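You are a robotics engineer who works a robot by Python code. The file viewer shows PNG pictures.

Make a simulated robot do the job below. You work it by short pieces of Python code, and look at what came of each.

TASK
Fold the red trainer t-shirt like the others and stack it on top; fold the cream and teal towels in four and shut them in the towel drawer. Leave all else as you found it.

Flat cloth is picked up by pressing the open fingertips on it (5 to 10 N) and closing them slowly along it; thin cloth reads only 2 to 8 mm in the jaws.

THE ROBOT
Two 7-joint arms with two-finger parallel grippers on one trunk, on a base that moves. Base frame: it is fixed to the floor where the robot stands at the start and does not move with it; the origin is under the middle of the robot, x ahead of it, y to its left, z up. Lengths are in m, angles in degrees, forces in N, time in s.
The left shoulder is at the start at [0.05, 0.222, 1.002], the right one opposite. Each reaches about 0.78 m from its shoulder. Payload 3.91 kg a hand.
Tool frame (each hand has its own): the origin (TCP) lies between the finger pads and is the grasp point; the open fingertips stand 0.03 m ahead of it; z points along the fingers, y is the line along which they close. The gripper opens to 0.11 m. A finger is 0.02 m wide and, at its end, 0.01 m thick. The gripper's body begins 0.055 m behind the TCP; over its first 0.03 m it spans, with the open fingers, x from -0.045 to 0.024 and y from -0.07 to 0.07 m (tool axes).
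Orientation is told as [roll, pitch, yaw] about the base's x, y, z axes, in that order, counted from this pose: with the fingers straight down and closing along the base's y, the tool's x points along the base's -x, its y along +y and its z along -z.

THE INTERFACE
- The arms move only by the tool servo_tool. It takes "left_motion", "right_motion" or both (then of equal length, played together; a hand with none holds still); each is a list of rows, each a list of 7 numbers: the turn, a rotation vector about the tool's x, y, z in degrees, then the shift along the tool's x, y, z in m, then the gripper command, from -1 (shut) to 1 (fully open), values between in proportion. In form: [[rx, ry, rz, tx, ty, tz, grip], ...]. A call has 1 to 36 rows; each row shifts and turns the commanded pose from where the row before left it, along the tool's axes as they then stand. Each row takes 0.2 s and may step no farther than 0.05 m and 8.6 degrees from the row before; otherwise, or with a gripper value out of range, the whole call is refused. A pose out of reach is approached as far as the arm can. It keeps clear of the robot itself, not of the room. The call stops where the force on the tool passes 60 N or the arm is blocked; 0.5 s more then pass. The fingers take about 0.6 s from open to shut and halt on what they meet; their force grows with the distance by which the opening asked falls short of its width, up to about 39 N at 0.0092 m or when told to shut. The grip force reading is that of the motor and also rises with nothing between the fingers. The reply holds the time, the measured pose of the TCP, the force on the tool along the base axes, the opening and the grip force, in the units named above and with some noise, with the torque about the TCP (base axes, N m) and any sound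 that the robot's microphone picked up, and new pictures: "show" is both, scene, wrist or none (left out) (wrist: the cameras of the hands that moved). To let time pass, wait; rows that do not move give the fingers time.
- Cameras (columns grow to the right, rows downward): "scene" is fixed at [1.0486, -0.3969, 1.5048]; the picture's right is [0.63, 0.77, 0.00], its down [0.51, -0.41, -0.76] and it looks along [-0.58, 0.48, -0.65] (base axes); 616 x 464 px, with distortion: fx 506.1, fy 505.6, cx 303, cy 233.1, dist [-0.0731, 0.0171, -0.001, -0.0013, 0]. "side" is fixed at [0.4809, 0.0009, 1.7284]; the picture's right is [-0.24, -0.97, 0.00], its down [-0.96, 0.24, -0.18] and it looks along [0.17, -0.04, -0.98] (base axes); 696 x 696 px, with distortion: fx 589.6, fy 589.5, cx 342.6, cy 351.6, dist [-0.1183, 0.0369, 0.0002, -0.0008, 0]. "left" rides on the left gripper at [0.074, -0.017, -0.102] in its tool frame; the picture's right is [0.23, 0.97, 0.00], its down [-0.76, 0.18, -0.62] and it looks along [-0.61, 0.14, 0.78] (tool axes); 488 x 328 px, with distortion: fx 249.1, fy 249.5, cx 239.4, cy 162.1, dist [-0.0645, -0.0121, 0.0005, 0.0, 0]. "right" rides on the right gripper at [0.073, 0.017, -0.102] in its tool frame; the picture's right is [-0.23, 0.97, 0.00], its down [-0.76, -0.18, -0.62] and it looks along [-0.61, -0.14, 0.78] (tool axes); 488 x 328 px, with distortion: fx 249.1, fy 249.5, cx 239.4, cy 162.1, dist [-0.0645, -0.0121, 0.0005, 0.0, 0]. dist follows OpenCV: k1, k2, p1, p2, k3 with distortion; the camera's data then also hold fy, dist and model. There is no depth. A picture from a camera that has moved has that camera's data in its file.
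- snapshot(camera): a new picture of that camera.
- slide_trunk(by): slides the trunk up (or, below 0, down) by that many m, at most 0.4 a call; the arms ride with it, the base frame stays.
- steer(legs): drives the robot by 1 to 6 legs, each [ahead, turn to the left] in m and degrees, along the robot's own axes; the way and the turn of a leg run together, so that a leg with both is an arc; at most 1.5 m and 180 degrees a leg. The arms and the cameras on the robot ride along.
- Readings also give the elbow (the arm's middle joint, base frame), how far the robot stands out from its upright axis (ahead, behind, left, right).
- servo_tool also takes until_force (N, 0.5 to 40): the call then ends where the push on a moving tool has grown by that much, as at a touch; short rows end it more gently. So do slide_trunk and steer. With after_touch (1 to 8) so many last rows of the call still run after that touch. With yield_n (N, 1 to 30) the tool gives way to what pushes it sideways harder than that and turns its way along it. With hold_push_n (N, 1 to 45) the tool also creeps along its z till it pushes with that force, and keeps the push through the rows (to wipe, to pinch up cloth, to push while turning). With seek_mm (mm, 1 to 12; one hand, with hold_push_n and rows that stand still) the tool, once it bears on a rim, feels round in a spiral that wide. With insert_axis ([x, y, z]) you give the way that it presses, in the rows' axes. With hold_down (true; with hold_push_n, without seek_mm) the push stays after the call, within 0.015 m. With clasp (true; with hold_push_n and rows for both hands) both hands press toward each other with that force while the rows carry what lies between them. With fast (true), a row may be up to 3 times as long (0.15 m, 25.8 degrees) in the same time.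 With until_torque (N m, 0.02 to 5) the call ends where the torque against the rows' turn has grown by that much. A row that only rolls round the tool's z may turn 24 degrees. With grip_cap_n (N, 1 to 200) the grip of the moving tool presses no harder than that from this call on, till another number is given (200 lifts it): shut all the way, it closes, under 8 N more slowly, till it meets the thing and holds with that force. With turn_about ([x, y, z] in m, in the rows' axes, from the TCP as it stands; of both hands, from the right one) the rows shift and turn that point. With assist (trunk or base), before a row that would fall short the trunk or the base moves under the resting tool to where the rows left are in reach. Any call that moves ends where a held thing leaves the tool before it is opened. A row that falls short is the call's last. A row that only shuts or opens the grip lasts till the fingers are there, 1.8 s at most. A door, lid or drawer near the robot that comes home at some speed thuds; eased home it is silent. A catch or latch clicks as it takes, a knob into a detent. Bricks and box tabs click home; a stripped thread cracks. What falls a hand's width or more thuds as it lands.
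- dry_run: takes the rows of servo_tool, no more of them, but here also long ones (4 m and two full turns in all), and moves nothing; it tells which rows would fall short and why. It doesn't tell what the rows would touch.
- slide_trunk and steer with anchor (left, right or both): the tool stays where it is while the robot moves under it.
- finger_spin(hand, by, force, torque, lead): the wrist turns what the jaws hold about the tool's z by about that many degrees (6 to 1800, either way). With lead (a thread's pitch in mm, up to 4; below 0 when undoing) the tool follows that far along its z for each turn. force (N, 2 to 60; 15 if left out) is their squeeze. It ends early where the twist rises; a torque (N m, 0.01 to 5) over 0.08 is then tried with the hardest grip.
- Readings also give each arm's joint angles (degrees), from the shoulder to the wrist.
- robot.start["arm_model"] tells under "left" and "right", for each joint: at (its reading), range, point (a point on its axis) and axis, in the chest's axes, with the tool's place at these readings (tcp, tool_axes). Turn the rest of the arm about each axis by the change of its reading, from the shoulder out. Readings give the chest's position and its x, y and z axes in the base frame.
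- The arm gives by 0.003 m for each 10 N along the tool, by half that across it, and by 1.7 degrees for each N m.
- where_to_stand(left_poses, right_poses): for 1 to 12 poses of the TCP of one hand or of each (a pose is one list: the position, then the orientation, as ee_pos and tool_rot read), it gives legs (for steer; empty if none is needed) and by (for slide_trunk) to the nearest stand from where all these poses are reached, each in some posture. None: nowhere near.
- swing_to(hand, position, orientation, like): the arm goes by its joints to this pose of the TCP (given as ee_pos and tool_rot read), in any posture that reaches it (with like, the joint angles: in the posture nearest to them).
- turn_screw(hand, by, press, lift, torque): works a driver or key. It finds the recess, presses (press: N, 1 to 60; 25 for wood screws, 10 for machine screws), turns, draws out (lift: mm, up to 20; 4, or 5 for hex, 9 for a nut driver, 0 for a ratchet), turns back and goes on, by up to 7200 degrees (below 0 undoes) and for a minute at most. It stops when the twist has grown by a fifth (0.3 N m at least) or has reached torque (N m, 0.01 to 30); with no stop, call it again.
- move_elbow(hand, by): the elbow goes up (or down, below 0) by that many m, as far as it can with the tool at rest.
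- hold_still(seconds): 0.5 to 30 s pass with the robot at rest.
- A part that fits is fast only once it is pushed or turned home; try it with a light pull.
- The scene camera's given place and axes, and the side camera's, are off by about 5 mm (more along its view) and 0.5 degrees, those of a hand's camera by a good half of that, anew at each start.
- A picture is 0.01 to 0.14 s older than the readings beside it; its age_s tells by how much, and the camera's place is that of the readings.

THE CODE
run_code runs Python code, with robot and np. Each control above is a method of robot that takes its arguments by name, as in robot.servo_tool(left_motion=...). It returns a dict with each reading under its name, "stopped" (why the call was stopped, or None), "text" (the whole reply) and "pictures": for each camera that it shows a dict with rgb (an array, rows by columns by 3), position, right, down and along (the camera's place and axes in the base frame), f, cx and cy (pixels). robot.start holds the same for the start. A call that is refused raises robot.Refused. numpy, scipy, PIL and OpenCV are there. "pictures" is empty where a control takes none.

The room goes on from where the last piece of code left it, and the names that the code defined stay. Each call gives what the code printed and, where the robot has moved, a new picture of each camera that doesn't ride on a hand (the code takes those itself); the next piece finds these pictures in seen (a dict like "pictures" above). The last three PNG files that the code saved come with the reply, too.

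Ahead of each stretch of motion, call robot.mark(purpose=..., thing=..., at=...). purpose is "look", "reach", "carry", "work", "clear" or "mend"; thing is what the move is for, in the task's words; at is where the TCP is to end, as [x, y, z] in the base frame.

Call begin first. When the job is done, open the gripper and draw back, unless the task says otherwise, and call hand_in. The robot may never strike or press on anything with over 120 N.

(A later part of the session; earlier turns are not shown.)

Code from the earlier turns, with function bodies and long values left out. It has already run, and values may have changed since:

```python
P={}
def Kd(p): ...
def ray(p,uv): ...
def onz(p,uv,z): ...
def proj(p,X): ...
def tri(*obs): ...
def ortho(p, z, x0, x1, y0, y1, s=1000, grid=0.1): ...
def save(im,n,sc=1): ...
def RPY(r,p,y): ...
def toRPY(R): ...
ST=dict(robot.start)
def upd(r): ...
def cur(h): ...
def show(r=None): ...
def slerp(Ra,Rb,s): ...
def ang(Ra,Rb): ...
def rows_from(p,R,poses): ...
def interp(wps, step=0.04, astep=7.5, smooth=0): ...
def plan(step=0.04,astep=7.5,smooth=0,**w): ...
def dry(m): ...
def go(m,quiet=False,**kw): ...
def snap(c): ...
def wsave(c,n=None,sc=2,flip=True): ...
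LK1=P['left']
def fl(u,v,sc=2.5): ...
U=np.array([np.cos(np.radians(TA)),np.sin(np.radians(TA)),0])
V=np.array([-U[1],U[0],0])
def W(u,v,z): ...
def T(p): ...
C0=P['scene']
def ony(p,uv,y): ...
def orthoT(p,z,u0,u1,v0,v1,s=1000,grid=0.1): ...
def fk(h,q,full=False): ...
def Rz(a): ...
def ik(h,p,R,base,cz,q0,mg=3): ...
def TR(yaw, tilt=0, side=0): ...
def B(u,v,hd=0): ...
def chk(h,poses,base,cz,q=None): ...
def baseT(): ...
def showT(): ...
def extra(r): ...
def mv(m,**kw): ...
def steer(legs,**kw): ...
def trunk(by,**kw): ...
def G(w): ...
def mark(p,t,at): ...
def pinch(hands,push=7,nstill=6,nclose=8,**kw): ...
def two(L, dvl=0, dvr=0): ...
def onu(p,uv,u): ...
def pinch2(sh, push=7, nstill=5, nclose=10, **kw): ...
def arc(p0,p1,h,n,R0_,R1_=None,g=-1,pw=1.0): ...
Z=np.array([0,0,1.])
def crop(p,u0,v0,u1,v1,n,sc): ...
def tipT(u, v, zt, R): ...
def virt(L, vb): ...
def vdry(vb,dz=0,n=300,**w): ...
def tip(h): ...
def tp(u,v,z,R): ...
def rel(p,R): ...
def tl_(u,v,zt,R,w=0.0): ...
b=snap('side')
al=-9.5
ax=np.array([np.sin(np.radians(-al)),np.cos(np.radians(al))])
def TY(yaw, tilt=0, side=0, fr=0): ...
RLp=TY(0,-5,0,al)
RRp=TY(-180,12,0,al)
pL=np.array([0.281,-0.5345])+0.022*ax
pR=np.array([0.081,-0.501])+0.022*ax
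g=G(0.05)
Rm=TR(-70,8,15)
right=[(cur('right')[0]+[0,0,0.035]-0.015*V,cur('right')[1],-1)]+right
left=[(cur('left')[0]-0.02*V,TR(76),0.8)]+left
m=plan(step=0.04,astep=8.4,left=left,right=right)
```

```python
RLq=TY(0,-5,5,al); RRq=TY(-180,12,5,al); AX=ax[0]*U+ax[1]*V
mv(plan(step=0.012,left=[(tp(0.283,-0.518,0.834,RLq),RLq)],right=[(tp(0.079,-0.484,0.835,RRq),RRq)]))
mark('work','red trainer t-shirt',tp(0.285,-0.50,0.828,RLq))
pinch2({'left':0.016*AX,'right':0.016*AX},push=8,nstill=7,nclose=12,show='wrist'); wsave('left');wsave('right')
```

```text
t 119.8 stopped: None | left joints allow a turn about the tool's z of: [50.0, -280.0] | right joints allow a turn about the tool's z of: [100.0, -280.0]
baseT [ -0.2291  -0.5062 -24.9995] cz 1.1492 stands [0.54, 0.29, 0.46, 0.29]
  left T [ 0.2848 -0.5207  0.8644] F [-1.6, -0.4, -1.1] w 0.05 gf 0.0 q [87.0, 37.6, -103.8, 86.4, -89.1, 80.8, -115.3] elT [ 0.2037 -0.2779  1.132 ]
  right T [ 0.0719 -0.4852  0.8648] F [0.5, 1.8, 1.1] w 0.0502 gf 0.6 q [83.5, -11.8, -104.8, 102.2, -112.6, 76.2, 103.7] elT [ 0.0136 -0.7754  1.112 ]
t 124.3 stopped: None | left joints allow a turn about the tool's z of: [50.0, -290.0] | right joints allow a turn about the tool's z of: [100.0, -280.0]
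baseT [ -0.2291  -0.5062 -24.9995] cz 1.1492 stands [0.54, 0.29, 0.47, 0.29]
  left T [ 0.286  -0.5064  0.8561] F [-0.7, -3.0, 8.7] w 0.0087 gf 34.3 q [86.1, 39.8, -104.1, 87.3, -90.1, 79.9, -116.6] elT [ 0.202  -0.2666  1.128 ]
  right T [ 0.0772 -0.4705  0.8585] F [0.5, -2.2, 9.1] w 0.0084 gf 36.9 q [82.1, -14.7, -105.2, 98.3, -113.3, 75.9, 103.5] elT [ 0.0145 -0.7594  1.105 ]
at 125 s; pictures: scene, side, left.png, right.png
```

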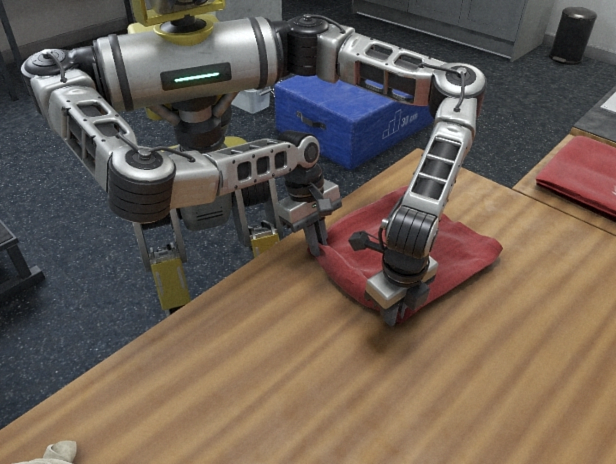

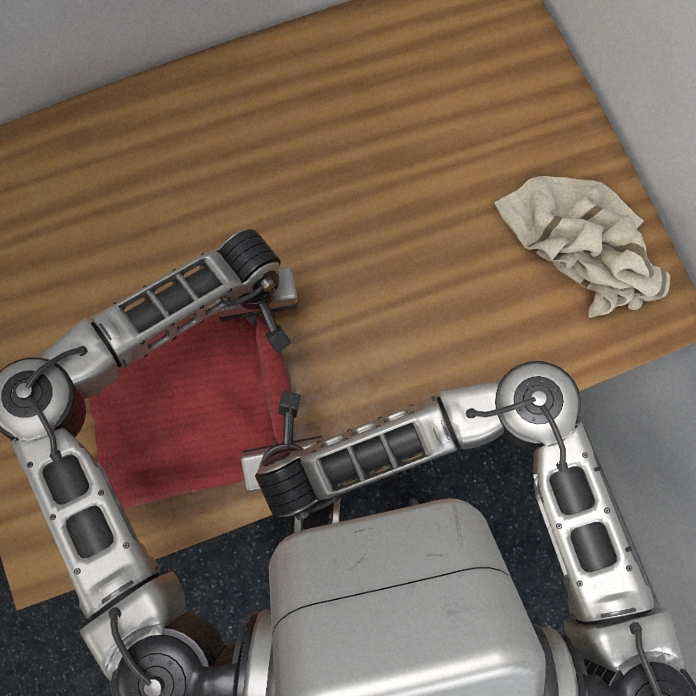

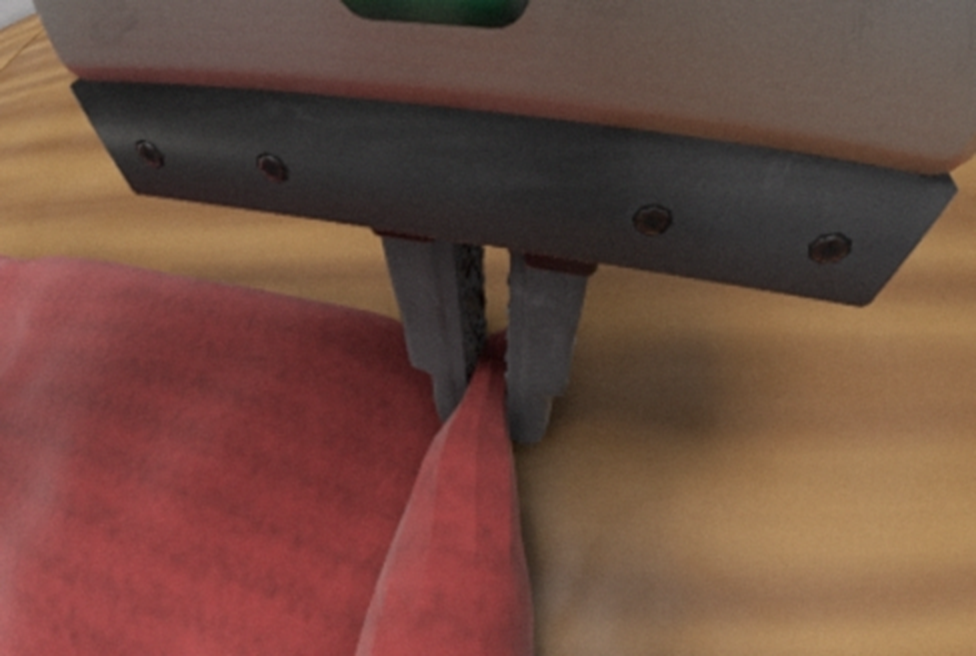

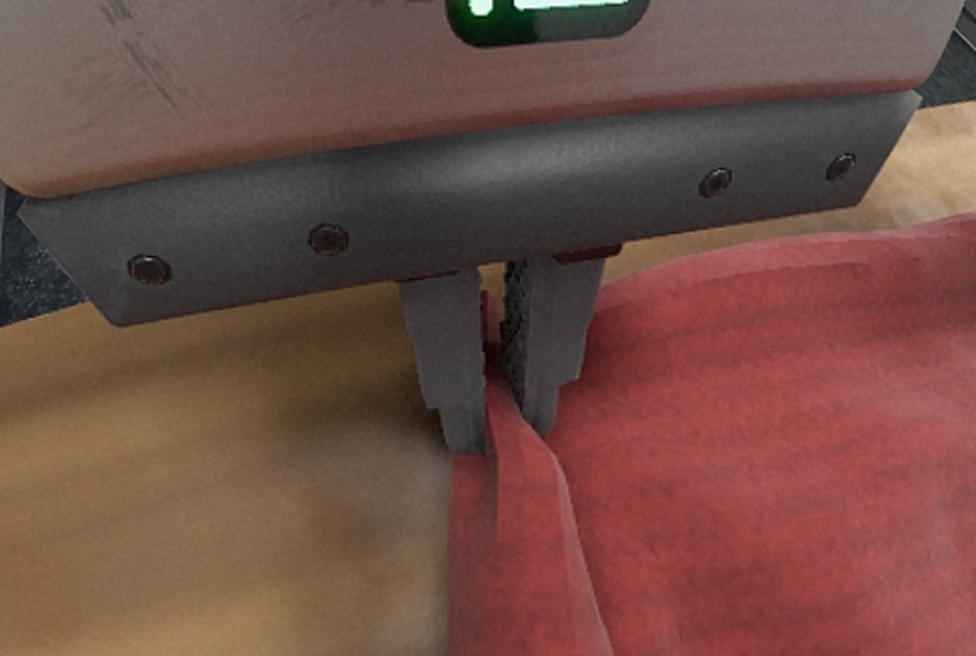

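```python
mark('carry','red trainer t-shirt',cur('left')[0]+0.08*Z)
trunk(0.08)
steer([[-0.11,0]],anchor='both')
```

```text
t 126.3 stopped: None | 
baseT [ -0.2291  -0.5062 -24.9995] cz 1.2301 stands [0.54, 0.29, 0.47, 0.29]
  left T [ 0.2863 -0.5039  0.9307] F [-1.3, 0.9, -1.0] w 0.0086 gf 33.7 q [85.6, 39.9, -104.5, 87.3, -90.6, 79.3, -116.5] elT [ 0.201  -0.2665  1.207 ]
  right T [ 0.0773 -0.4695  0.9347] F [0.6, 0.2, -0.6] w 0.0082 gf 35.8 q [81.7, -14.9, -105.8, 98.0, -113.6, 75.4, 103.5] elT [ 0.0146 -0.7594  1.184 ]
t 129.4 stopped: None | 
baseT [ -0.3297  -0.4562 -24.9995] cz 1.23 stands [0.65, 0.29, 0.37, 0.29]
  left T [ 0.287  -0.5066  0.9314] F [-2.8, 0.4, -1.6] w 0.0086 gf 33.6 q [82.5, 19.3, -100.8, 43.3, -86.1, 82.8, -140.1] elT [ 0.1029 -0.327   1.189 ]
  right T [ 0.0776 -0.4713  0.9353] F [0.4, 0.1, -1.4] w 0.0082 gf 36.1 q [82.0, -11.0, -103.2, 80.8, -107.9, 70.3, 82.1] elT [-0.0879 -0.7327  1.185 ]
at 129 s; pictures: scene, side
```

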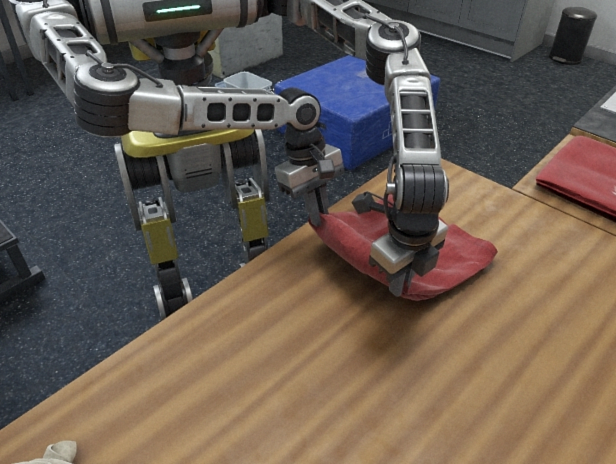

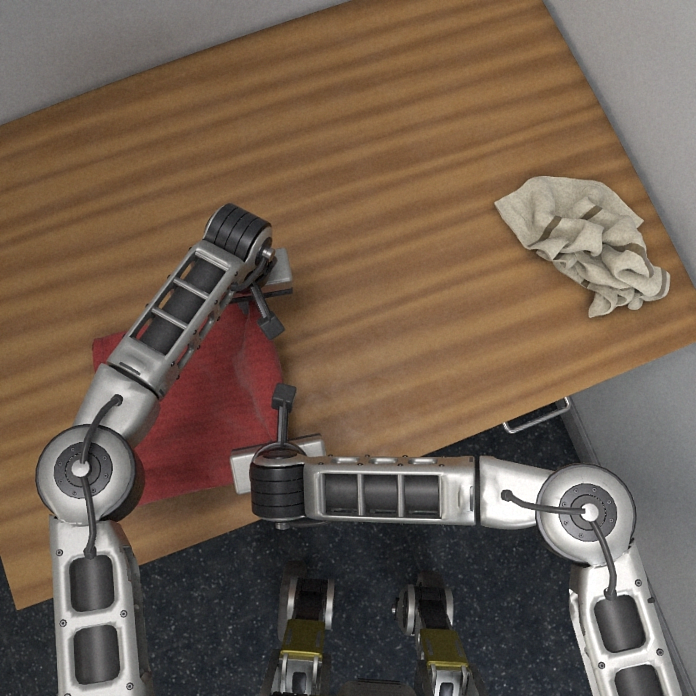

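```python
tL,tR=T(tip('left')),T(tip('right')); print(tL,tR,np.linalg.norm(tL-tR))
HS=np.linalg.norm((tL-tR)[:2])/2
def pair(L,hs=None):
    hs=hs or HS; l=[];r=[]
    for x in L:
        cu,cv,z,th,sd=x[:5]; d=np.array([np.cos(np.radians(th)),np.sin(np.radians(th))])*hs
        A=TY(0,-7,sd,th);Bq=TY(-180,10,sd,th)
        l.append((tp(cu+d[0],cv+d[1],z,A),A,*x[5:])); r.append((tp(cu-d[0],cv-d[1],z,Bq),Bq,*x[5:]))
    return dict(left=l,right=r)
c0=(tL+tR)/2
L=[(c0[0]-0.005,c0[1]+0.01,1.05,-9.5,5),(c0[0]-0.02,c0[1]-0.02,1.20,-5,0)]+[(c0[0]-0.02+(0.11-c0[0]+0.02)*s,c0[1]-0.02+(-0.66-c0[1]+0.02)*s,1.20+0.02*min(1,2*s),-5+70*s,-20*s) for s in np.linspace(0.1,1,10)]
m=plan(step=0.025,astep=8.4,**pair(L)); print(len(m['left_motion'])); r=dry(m)
if 'every row is in reach' in r['text']:
    mark('carry','red trainer t-shirt',pair(L)['left'][-1][0])
    mv(m,show='wrist'); wsave('left');wsave('right')
```

```text
[ 0.2849 -0.5036  0.9016] [ 0.0844 -0.4699  0.9061] 0.20332099310985394
30
every row is in reach
t 136.1 stopped: None | left joints allow a turn about the tool's z of: [140.0, -200.0] | right joints allow a turn about the tool's z of: [200.0, -140.0]
baseT [ -0.3298  -0.4562 -24.9995] cz 1.2307 stands [0.51, 0.29, 0.44, 0.44]
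  left T [ 0.1453 -0.5605  1.2481] F [-1.4, 0.4, -0.8] w 0.0078 gf 30.6 q [118.5, 35.4, -90.0, 97.4, -79.3, 87.6, -27.5] elT [ 0.0793 -0.2324  1.352 ]
  right T [ 0.0556 -0.7535  1.2473] F [1.3, 1.9, -1.4] w 0.008 gf 35.1 q [107.1, 34.6, -75.2, 97.4, -86.2, 94.5, -27.1] elT [-0.2231 -0.9227  1.311 ]
at 136 s; pictures: scene, side, left.png, right.png
```

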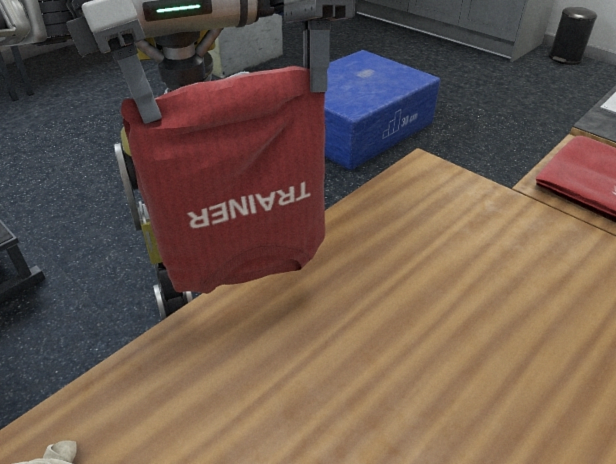

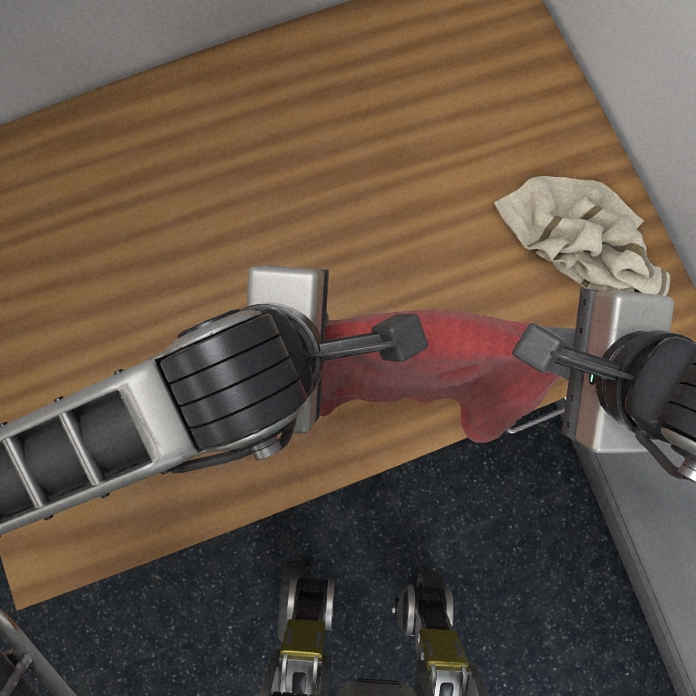

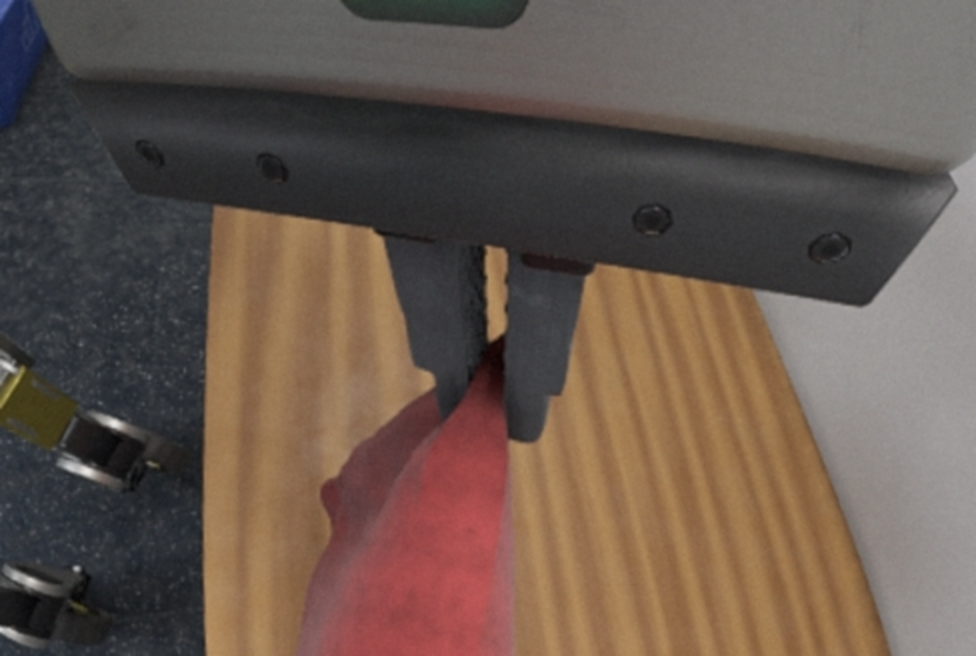

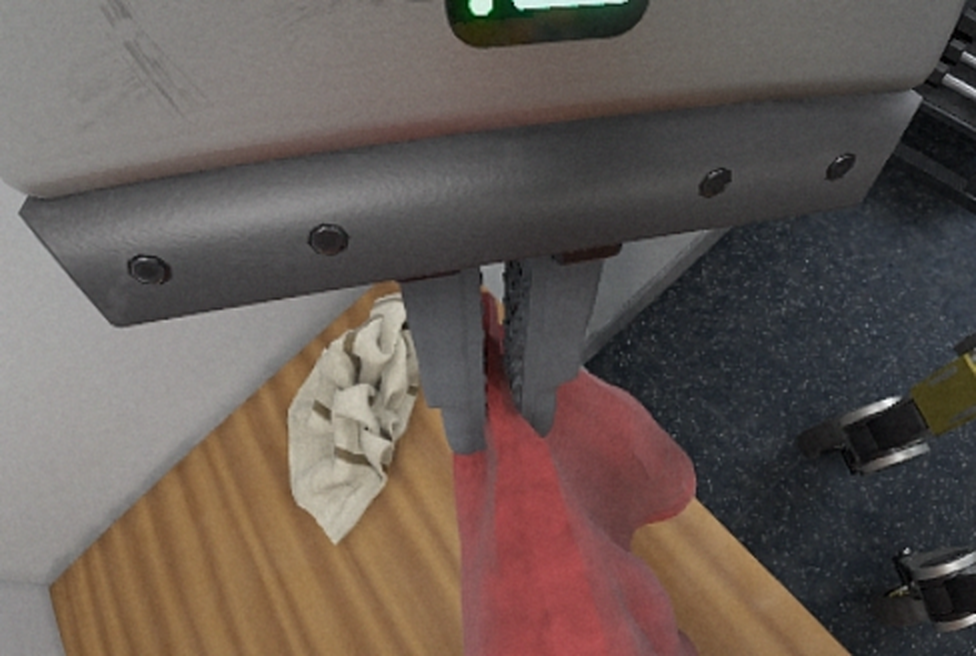

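```python
mark('carry','red trainer t-shirt',W(0.33,0.27,1.25))
steer([[0,115],[0.55,0],[0.283,-90]])
snap('left');snap('right');wsave('left');wsave('right')
```

```text
t 148.3 stopped: None | cut short: leg 3
baseT [-0.1267  0.2592 -3.1995] cz 1.2299 stands [0.51, 0.29, 0.44, 0.44]
  left T [0.3507 0.338  1.2476] F [-1.7, -1.0, -0.1] w 0.0072 gf 28.9 q [119.7, 35.3, -91.5, 97.4, -78.4, 86.7, -27.7] elT [0.1666 0.6183 1.355 ]
  right T [0.3392 0.1259 1.2478] F [0.5, 1.2, -1.2] w 0.0078 gf 34.8 q [107.1, 34.5, -75.1, 97.2, -86.1, 94.6, -27.1] elT [ 0.1437 -0.1345  1.31  ]
at 149 s; pictures: scene, side, left.png, right.png
```

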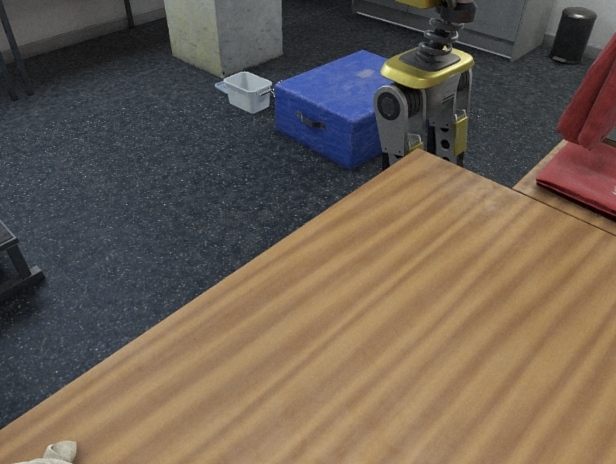

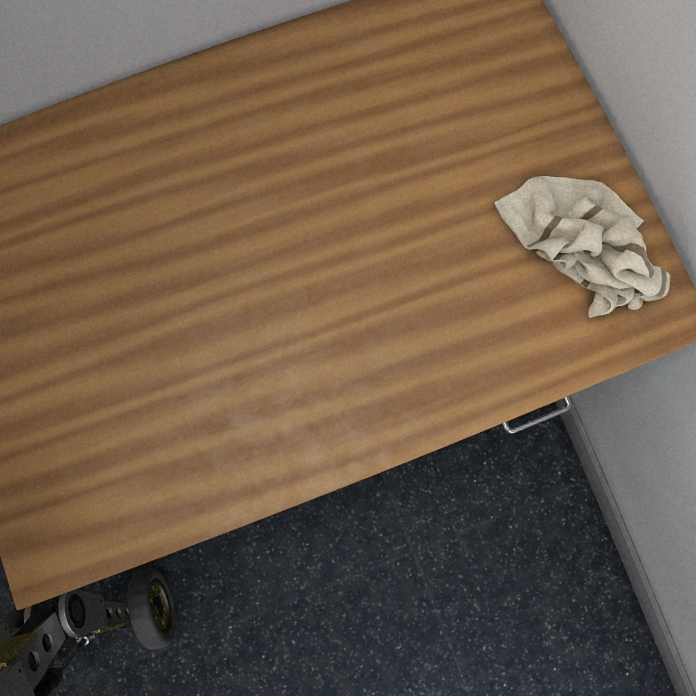

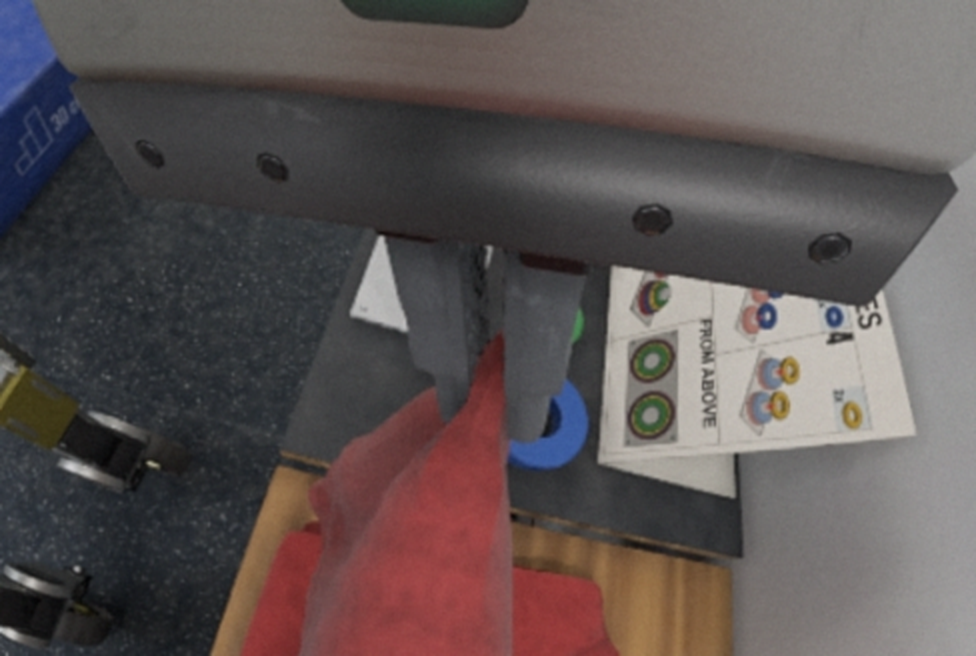

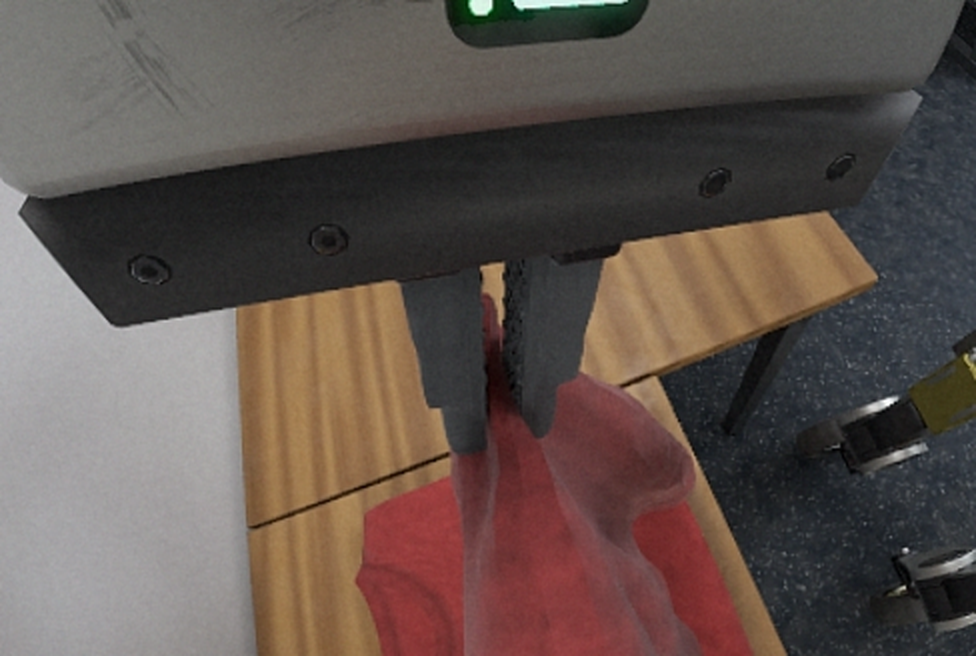

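```python
print(ST['text'])
Lp,Rp=P['left'],P['right']
print('table corner',T(onz(Rp,fl(877,277,2),0.822)),'side table',T(onz(Rp,fl(655,377,2),0.822)),T(onz(Rp,fl(250,527,2),0.822)),T(onz(Lp,fl(277,465,2),0.822)))
for n,o in dict(d=[(Rp,fl(364,514,2)),(LK1,fl(703,590))],nk=[(Rp,fl(356,580,2)),(LK1,fl(660,568))],c=[(Lp,fl(597,583,2)),(LK1,fl(500,517))],b=[(Lp,fl(290,533,2)),(LK1,fl(298,660))],a=[(Rp,fl(688,500,2)),(LK1,fl(560,817)),(C0,(536,178))]).items():
    X,e=tri(*o); print(n,T(X),e)
a=snap('scene'); crop(a,500,20,616,230,'z1.png',4)
save(np.hstack([orthoT(Lp,0.85,0.2,0.85,-0.05,0.45,s=1300,grid=0.05),orthoT(Rp,0.85,0.2,0.85,-0.05,0.45,s=1300,grid=0.05)]),'o1.png')
```

```text
time: 148.3
left_ee_pos: [0.6759, 0.9202, 1.2476]
left_tool_rot: [-20.3, 6.7, 91.1]
left_force: [-1.7, -1.0, -0.1]
left_wrist_torque: [0.06, -0.14, 0.29]
left_width: 0.0072
left_grasp_force: 28.9
left_joint angles: [119.7, 35.3, -91.5, 97.4, -78.4, 86.7, -27.7]
left_elbow: [0.459, 1.176, 1.355]
right_ee_pos: [0.6903, 0.7083, 1.2478]
right_tool_rot: [20.3, 9.3, -82.9]
right_force: [0.5, 1.2, -1.2]
right_wrist_torque: [-0.16, -0.11, 0.08]
right_width: 0.0078
right_grasp_force: 34.8
right_joint angles: [107.1, 34.5, -75.1, 97.2, -86.1, 94.6, -27.1]
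right_elbow: [0.528, 0.426, 1.31]
trunk travel left (down, up): [-0.472, 0.011]
robot x, y, heading: [0.2117, 0.7838, 3.8]
stands out: [0.51, 0.29, 0.44, 0.44]
chest position: [0.2114, 0.7818, 1.2299]
chest axes: [[0.9981, 0.062, 0.0004], [-0.062, 0.9981, -0.0001], [-0.0004, 0.0001, 1.0]]
cut short: leg 3
table corner [-0.0034  0.0076  0.822 ] side table [0.2552 0.0181 0.822 ] [0.783  0.0144 0.822 ] [0.2528 0.3691 0.822 ]
d [0.6063 0.0521 0.8532] [0.0033, 0.0033]
nk [0.6346 0.1148 0.8421] [0.0027, 0.0027]
c [0.5946 0.3221 0.8551] [0.0032, 0.0032]
b [0.2907 0.3074 0.8534] [0.0031, 0.0031]
a [0.291  0.0968 0.8184] [0.0512, 0.0532, 0.0114]
at 150 s; pictures: z1.png, o1.png
```

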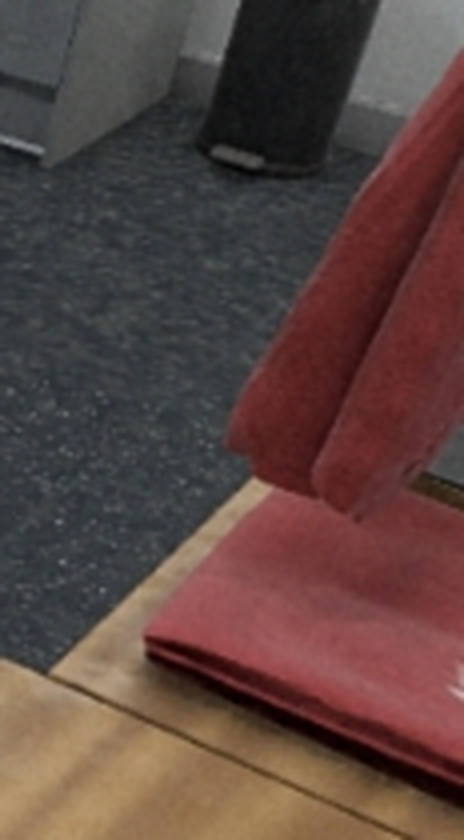

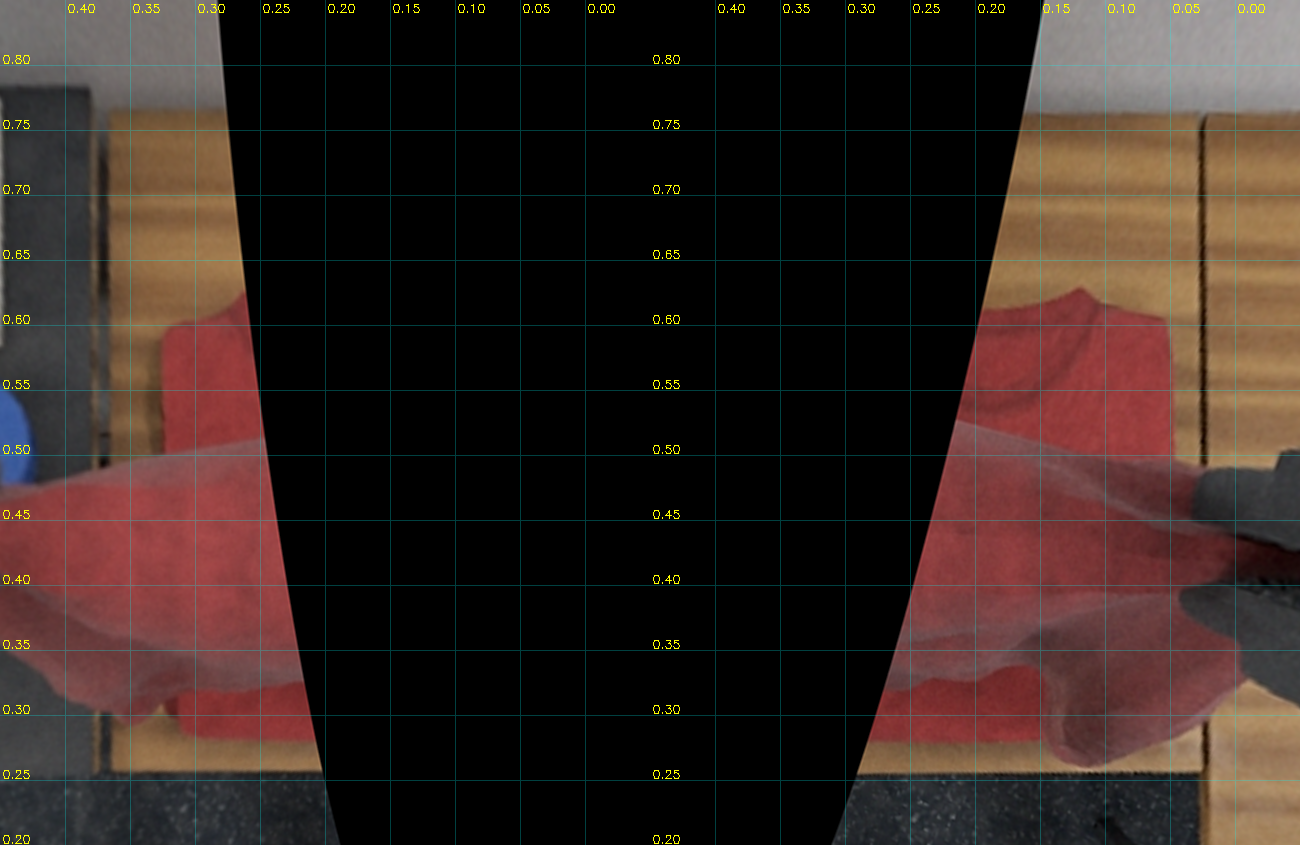

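```python
CV=0.186
La=[(0.55,CV,1.21,90,-50),(0.67,CV,1.19,90,-65),(0.665,CV,1.14,90,-65),(0.58,CV,1.06,90,-60),(0.48,CV,0.975,90,-55)]
Lb=[(0.38,CV,0.91,90,-48),(0.31,CV,0.872,90,-42)]
for vb in[(-0.04,0.255,0),(-0.06,0.255,-3)]:
    vdry(vb,0,**pair(La)); vdry(vb,0,**pair(La+Lb))
vdry((-0.18,0.255,0),0,**pair(La[-1:]+Lb))
vdry((-0.14,0.255,0),0,**pair(La[-1:]+Lb))
```

```text
(-0.04, 0.255, 0) 0 6 right hand would fall short: row 6 (row 6: joint 5 at its end (1 is at the shoulder); short by 0.006 m and 0.0 degrees
(-0.04, 0.255, 0) 0 8 right hand would fall short: row 6, 7, 8 (row 6: joint 5 at its end (1 is at the shoulder); short by 0.006 m and 0.0 degrees
(-0.06, 0.255, -3) 0 7 every row is in reach
(-0.06, 0.255, -3) 0 9 right hand would fall short: row 8, 9 (row 8: joint 5 at its end (1 is at the shoulder); short by 0.081 m and 5.0 degrees
(-0.18, 0.255, 0) 0 5 every row is in reach
(-0.14, 0.255, 0) 0 5 right hand would fall short: row 5 (row 5: joint 5 at its end (1 is at the shoulder); short by 0.023 m and 1.0 degrees
at 150 s; pictures: scene, side
```

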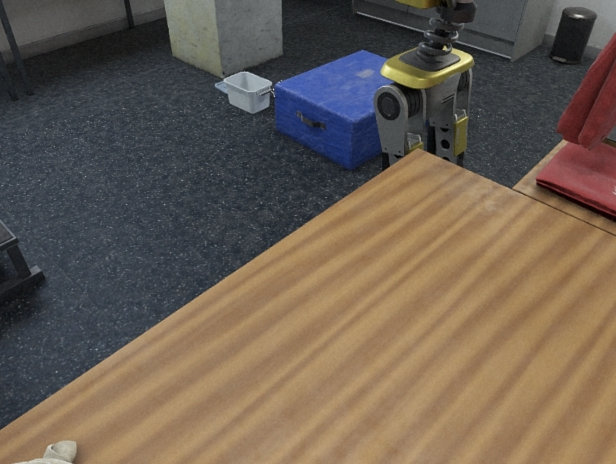

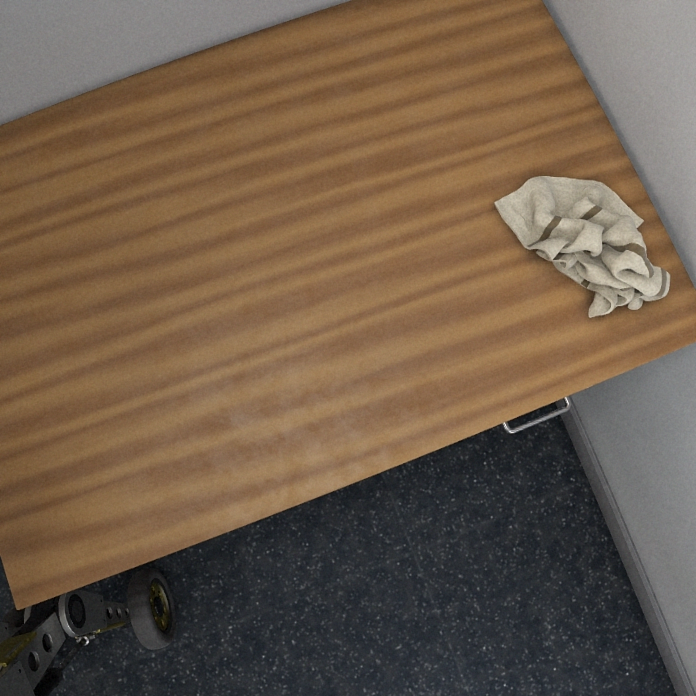

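```python
La=[(0.55,CV,1.21,90,-50),(0.67,CV,1.19,90,-65),(0.665,CV,1.14,90,-65),(0.58,CV,1.06,90,-57),(0.48,CV,0.975,90,-48)]
Lb=[(0.38,CV,0.91,90,-38),(0.305,CV,0.872,90,-32)]
for dz in(-0.1,-0.16,-0.22):
  for vb in[(-0.06,0.255,-3),(-0.08,0.255,-3)]:
    vdry(vb,dz,**pair(La+Lb))
```

```text
(-0.06, 0.255, -3) -0.1 9 every row is in reach
(-0.08, 0.255, -3) -0.1 9 every row is in reach
(-0.06, 0.255, -3) -0.16 9 right hand would fall short: row 9 (row 9: joint 4 at its end (1 is at the shoulder); short by 0.007 m and 0.0 degrees
(-0.08, 0.255, -3) -0.16 9 every row is in reach
(-0.06, 0.255, -3) -0.22 9 every row is in reach
(-0.08, 0.255, -3) -0.22 10 every row is in reach
at 150 s; pictures: scene, side
```

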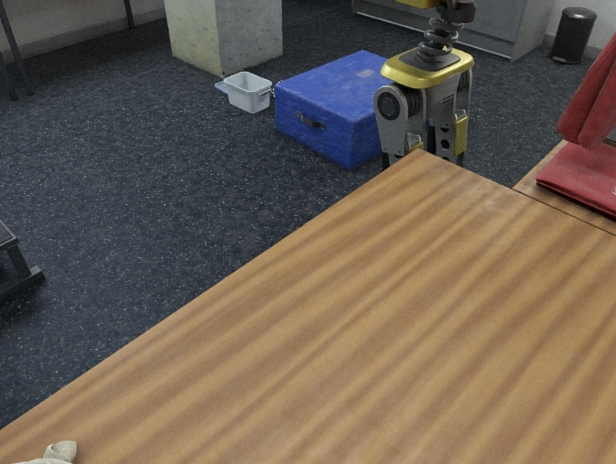

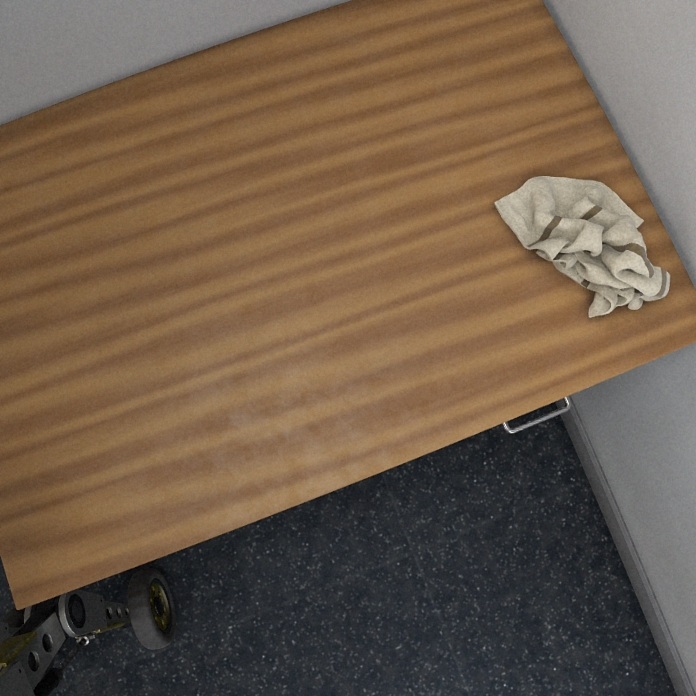

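```python
mark('carry','red trainer t-shirt',W(0.65,CV+0.1,1.2))
steer([[0.047,0]])
trunk(-0.12,anchor='both')
m=plan(step=0.025,astep=6,smooth=2,**pair([(0.53,CV,1.215,90,-48),(0.665,CV,1.195,90,-65)])); r=dry(m)
if 'every row is in reach' in r['text']:
    mv(m,show='wrist'); wsave('left');wsave('right')
```

```text
t 153.0 stopped: stopped in leg 1: the robot was blocked (the scanner: something stands in the base's way); the commanded pose is now the measured one | stops so far: 1 | stopped in leg 1: the robot was blocked (the scanner: something stands in the base's way); the commanded pose is now the measured one
baseT [-0.0905  0.2542 -3.5995] cz 1.2299 stands [0.51, 0.29, 0.44, 0.44]
  left T [0.3896 0.3355 1.2472] F [-2.1, -1.5, 0.6] w 0.0072 gf 29.3 q [119.7, 35.3, -91.5, 97.4, -78.4, 86.7, -27.7] elT [0.2055 0.6155 1.355 ]
  right T [0.3781 0.1235 1.2475] F [0.3, 0.3, -0.7] w 0.0078 gf 34.1 q [107.1, 34.5, -75.1, 97.2, -86.1, 94.6, -27.1] elT [ 0.1816 -0.1372  1.31  ]
t 155.6 stopped: None | stops so far: 1
baseT [-0.0905  0.2542 -3.5995] cz 1.1102 stands [0.51, 0.29, 0.4, 0.4]
  left T [0.3895 0.3353 1.2476] F [-1.8, -1.1, 0.0] w 0.0072 gf 28.7 q [129.4, 26.9, -86.9, 76.6, -71.1, 99.6, -36.9] elT [0.1928 0.5778 1.285 ]
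  right T [0.3777 0.124  1.2478] F [1.6, 0.3, -0.2] w 0.0078 gf 34.6 q [119.6, 25.6, -71.3, 76.5, -80.2, 106.1, -34.9] elT [ 0.1787 -0.0955  1.253 ]
every row is in reach
t 158.8 stopped: None | left joints allow a turn about the tool's z of: [130.0, -220.0] | right joints allow a turn about the tool's z of: [250.0, -110.0] | stops so far: 1
baseT [-0.0905  0.2542 -3.5995] cz 1.1106 stands [0.77, 0.29, 0.33, 0.36]
  left T [0.6382 0.2914 1.2077] F [-4.4, -3.2, -0.8] w 0.007 gf 27.9 q [112.8, 10.8, -97.9, 50.2, -113.6, 50.5, -39.4] elT [0.25   0.4932 1.223 ]
  right T [0.6381 0.0789 1.2067] F [-0.1, 0.8, 0.6] w 0.0076 gf 34.1 q [104.3, 18.5, -79.0, 48.7, -110.9, 48.5, -63.6] elT [ 0.222  -0.0625  1.185 ]
at 159 s; pictures: scene, side, left.png, right.png
```

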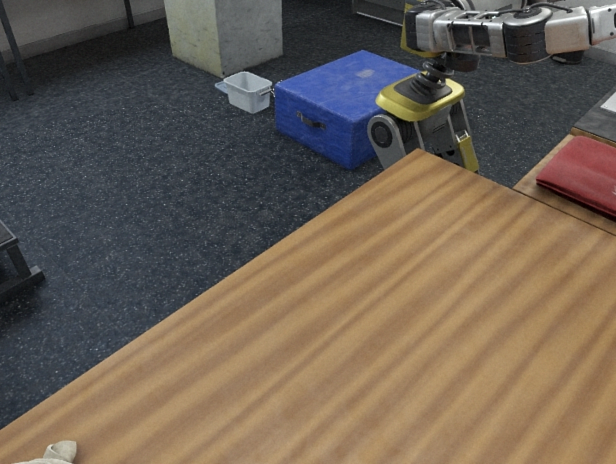

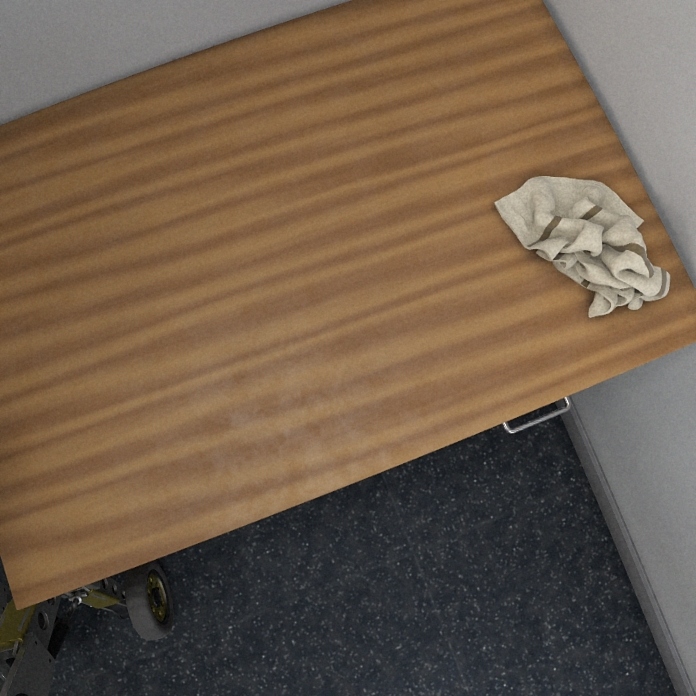

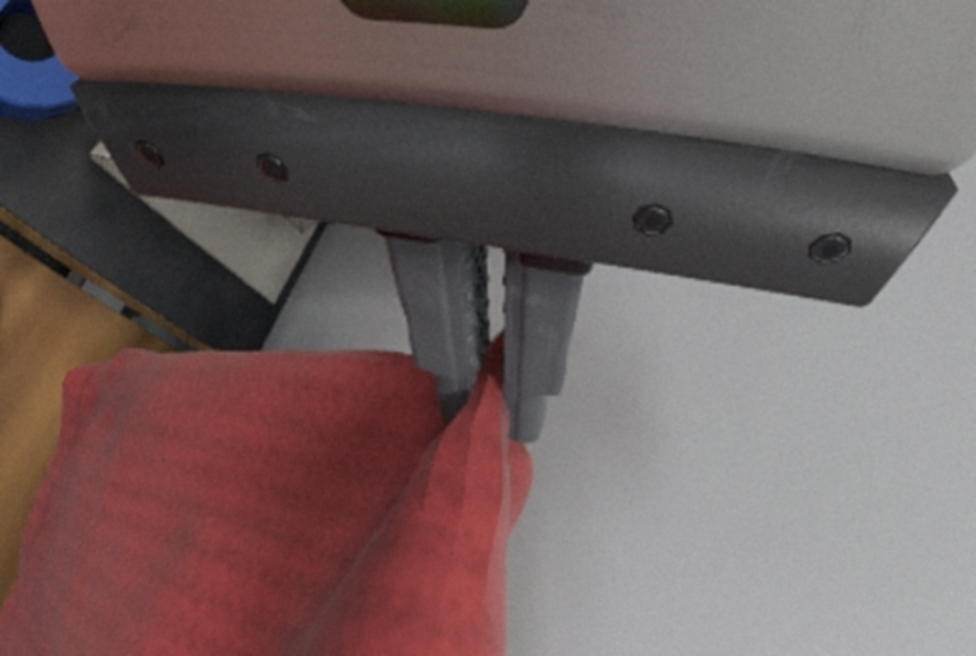

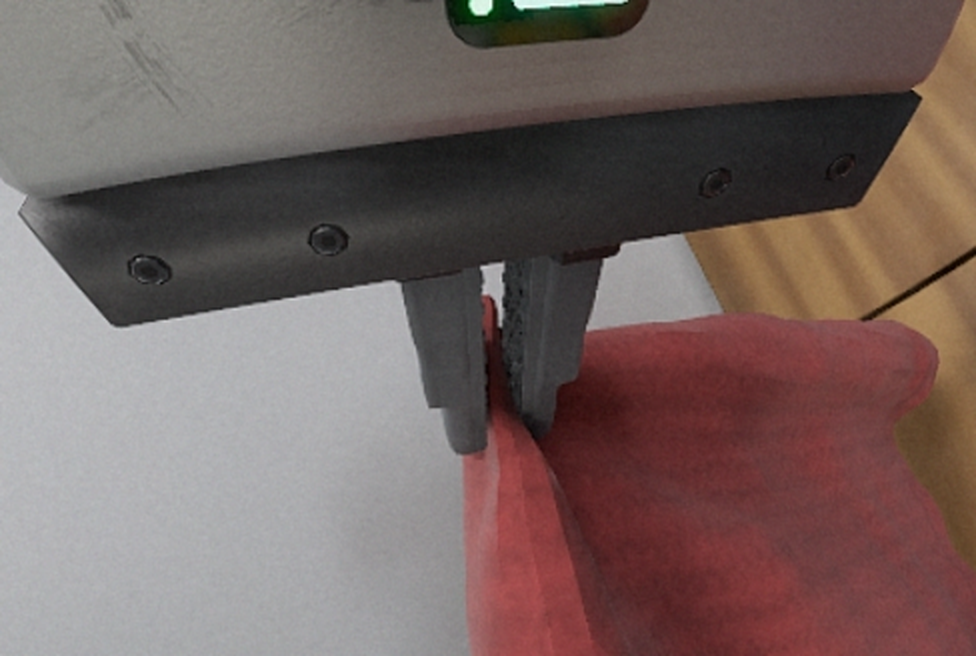

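```python
for z in(0.87,0.89,0.91):
    print(z,T(onz(P['right'],fl(937,365,2),z)),T(onz(P['right'],fl(965,560,2),z)),T(onz(P['left'],fl(66,375,2),z)),T(onz(P['left'],fl(15,580,2),z)))
Lc=[(0.665,CV,1.145,90,-65),(0.58,CV,1.065,90,-57),(0.48,CV,0.98,90,-48),(0.39,CV,0.915,90,-40),(0.345,CV,0.89,90,-36)]
m=plan(step=0.02,astep=6,smooth=1,**pair(Lc)); print(len(m['left_motion'])); r=dry(m)
```

```text
0.87 [0.6441 0.077  0.87  ] [0.6852 0.1944 0.87  ] [0.6546 0.3008 0.87  ] [0.6885 0.1735 0.87  ]
0.89 [0.6391 0.0798 0.89  ] [0.6781 0.1913 0.89  ] [0.6491 0.2973 0.89  ] [0.6813 0.1764 0.89  ]
0.91 [0.634  0.0827 0.91  ] [0.6709 0.1883 0.91  ] [0.6436 0.2938 0.91  ] [0.6741 0.1793 0.91  ]
25
every row is in reach
at 162 s; pictures: scene, side
```

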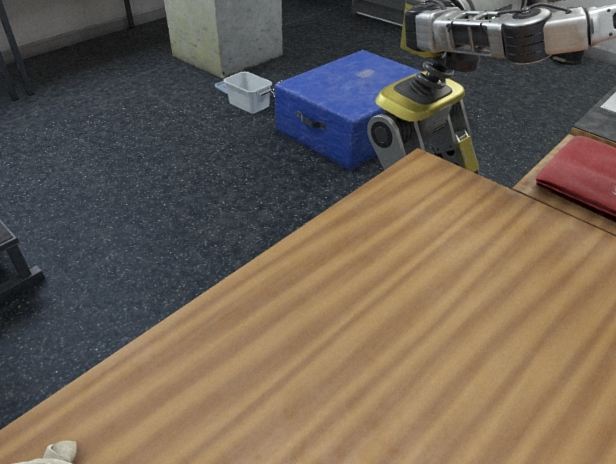

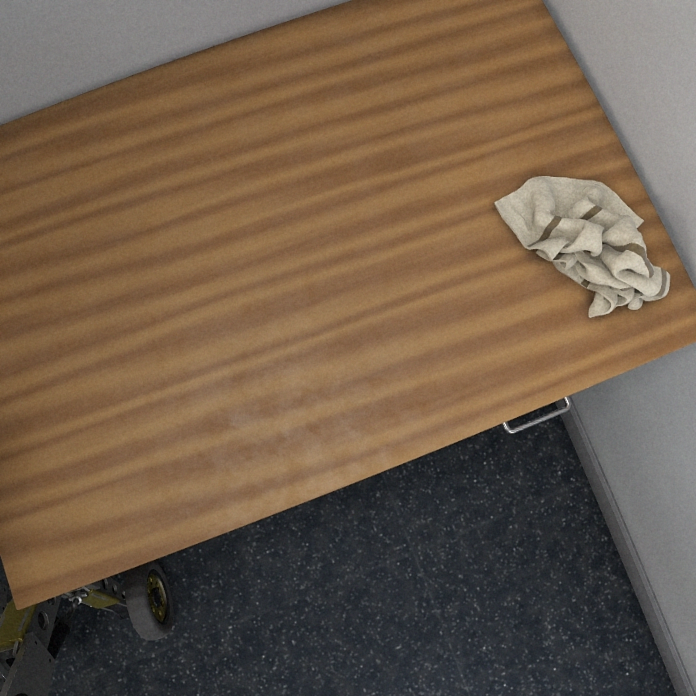

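```python
Lc[0]=(0.658,CV,1.148,90,-65)
m=plan(step=0.02,astep=6,smooth=1,**pair(Lc))
mark('carry','red trainer t-shirt',pair(Lc)['left'][-1][0])
mv(m,show='wrist'); wsave('left');wsave('right')
a=snap('scene'); crop(a,500,90,616,230,'z1.png',6)
```

```text
t 167.2 stopped: None | left joints allow a turn about the tool's z of: [230.0, -200.0] | right joints allow a turn about the tool's z of: [240.0, -190.0] | stops so far: 1
baseT [-0.0905  0.2542 -3.5995] cz 1.1095 stands [0.46, 0.29, 0.42, 0.52]
  left T [0.3284 0.2904 0.9127] F [-2.0, -1.4, 1.0] w 0.007 gf 27.6 q [100.2, 29.6, -109.9, 127.8, -130.1, 75.4, 19.1] elT [0.2475 0.5882 1.15  ]
  right T [0.3288 0.0784 0.9129] F [1.0, 0.6, 0.1] w 0.0076 gf 34.6 q [81.0, 57.7, -90.8, 132.2, -131.8, 66.8, -14.3] elT [ 0.1069 -0.2207  1.082 ]
at 167 s; pictures: scene, side, left.png, right.png, z1.png
```

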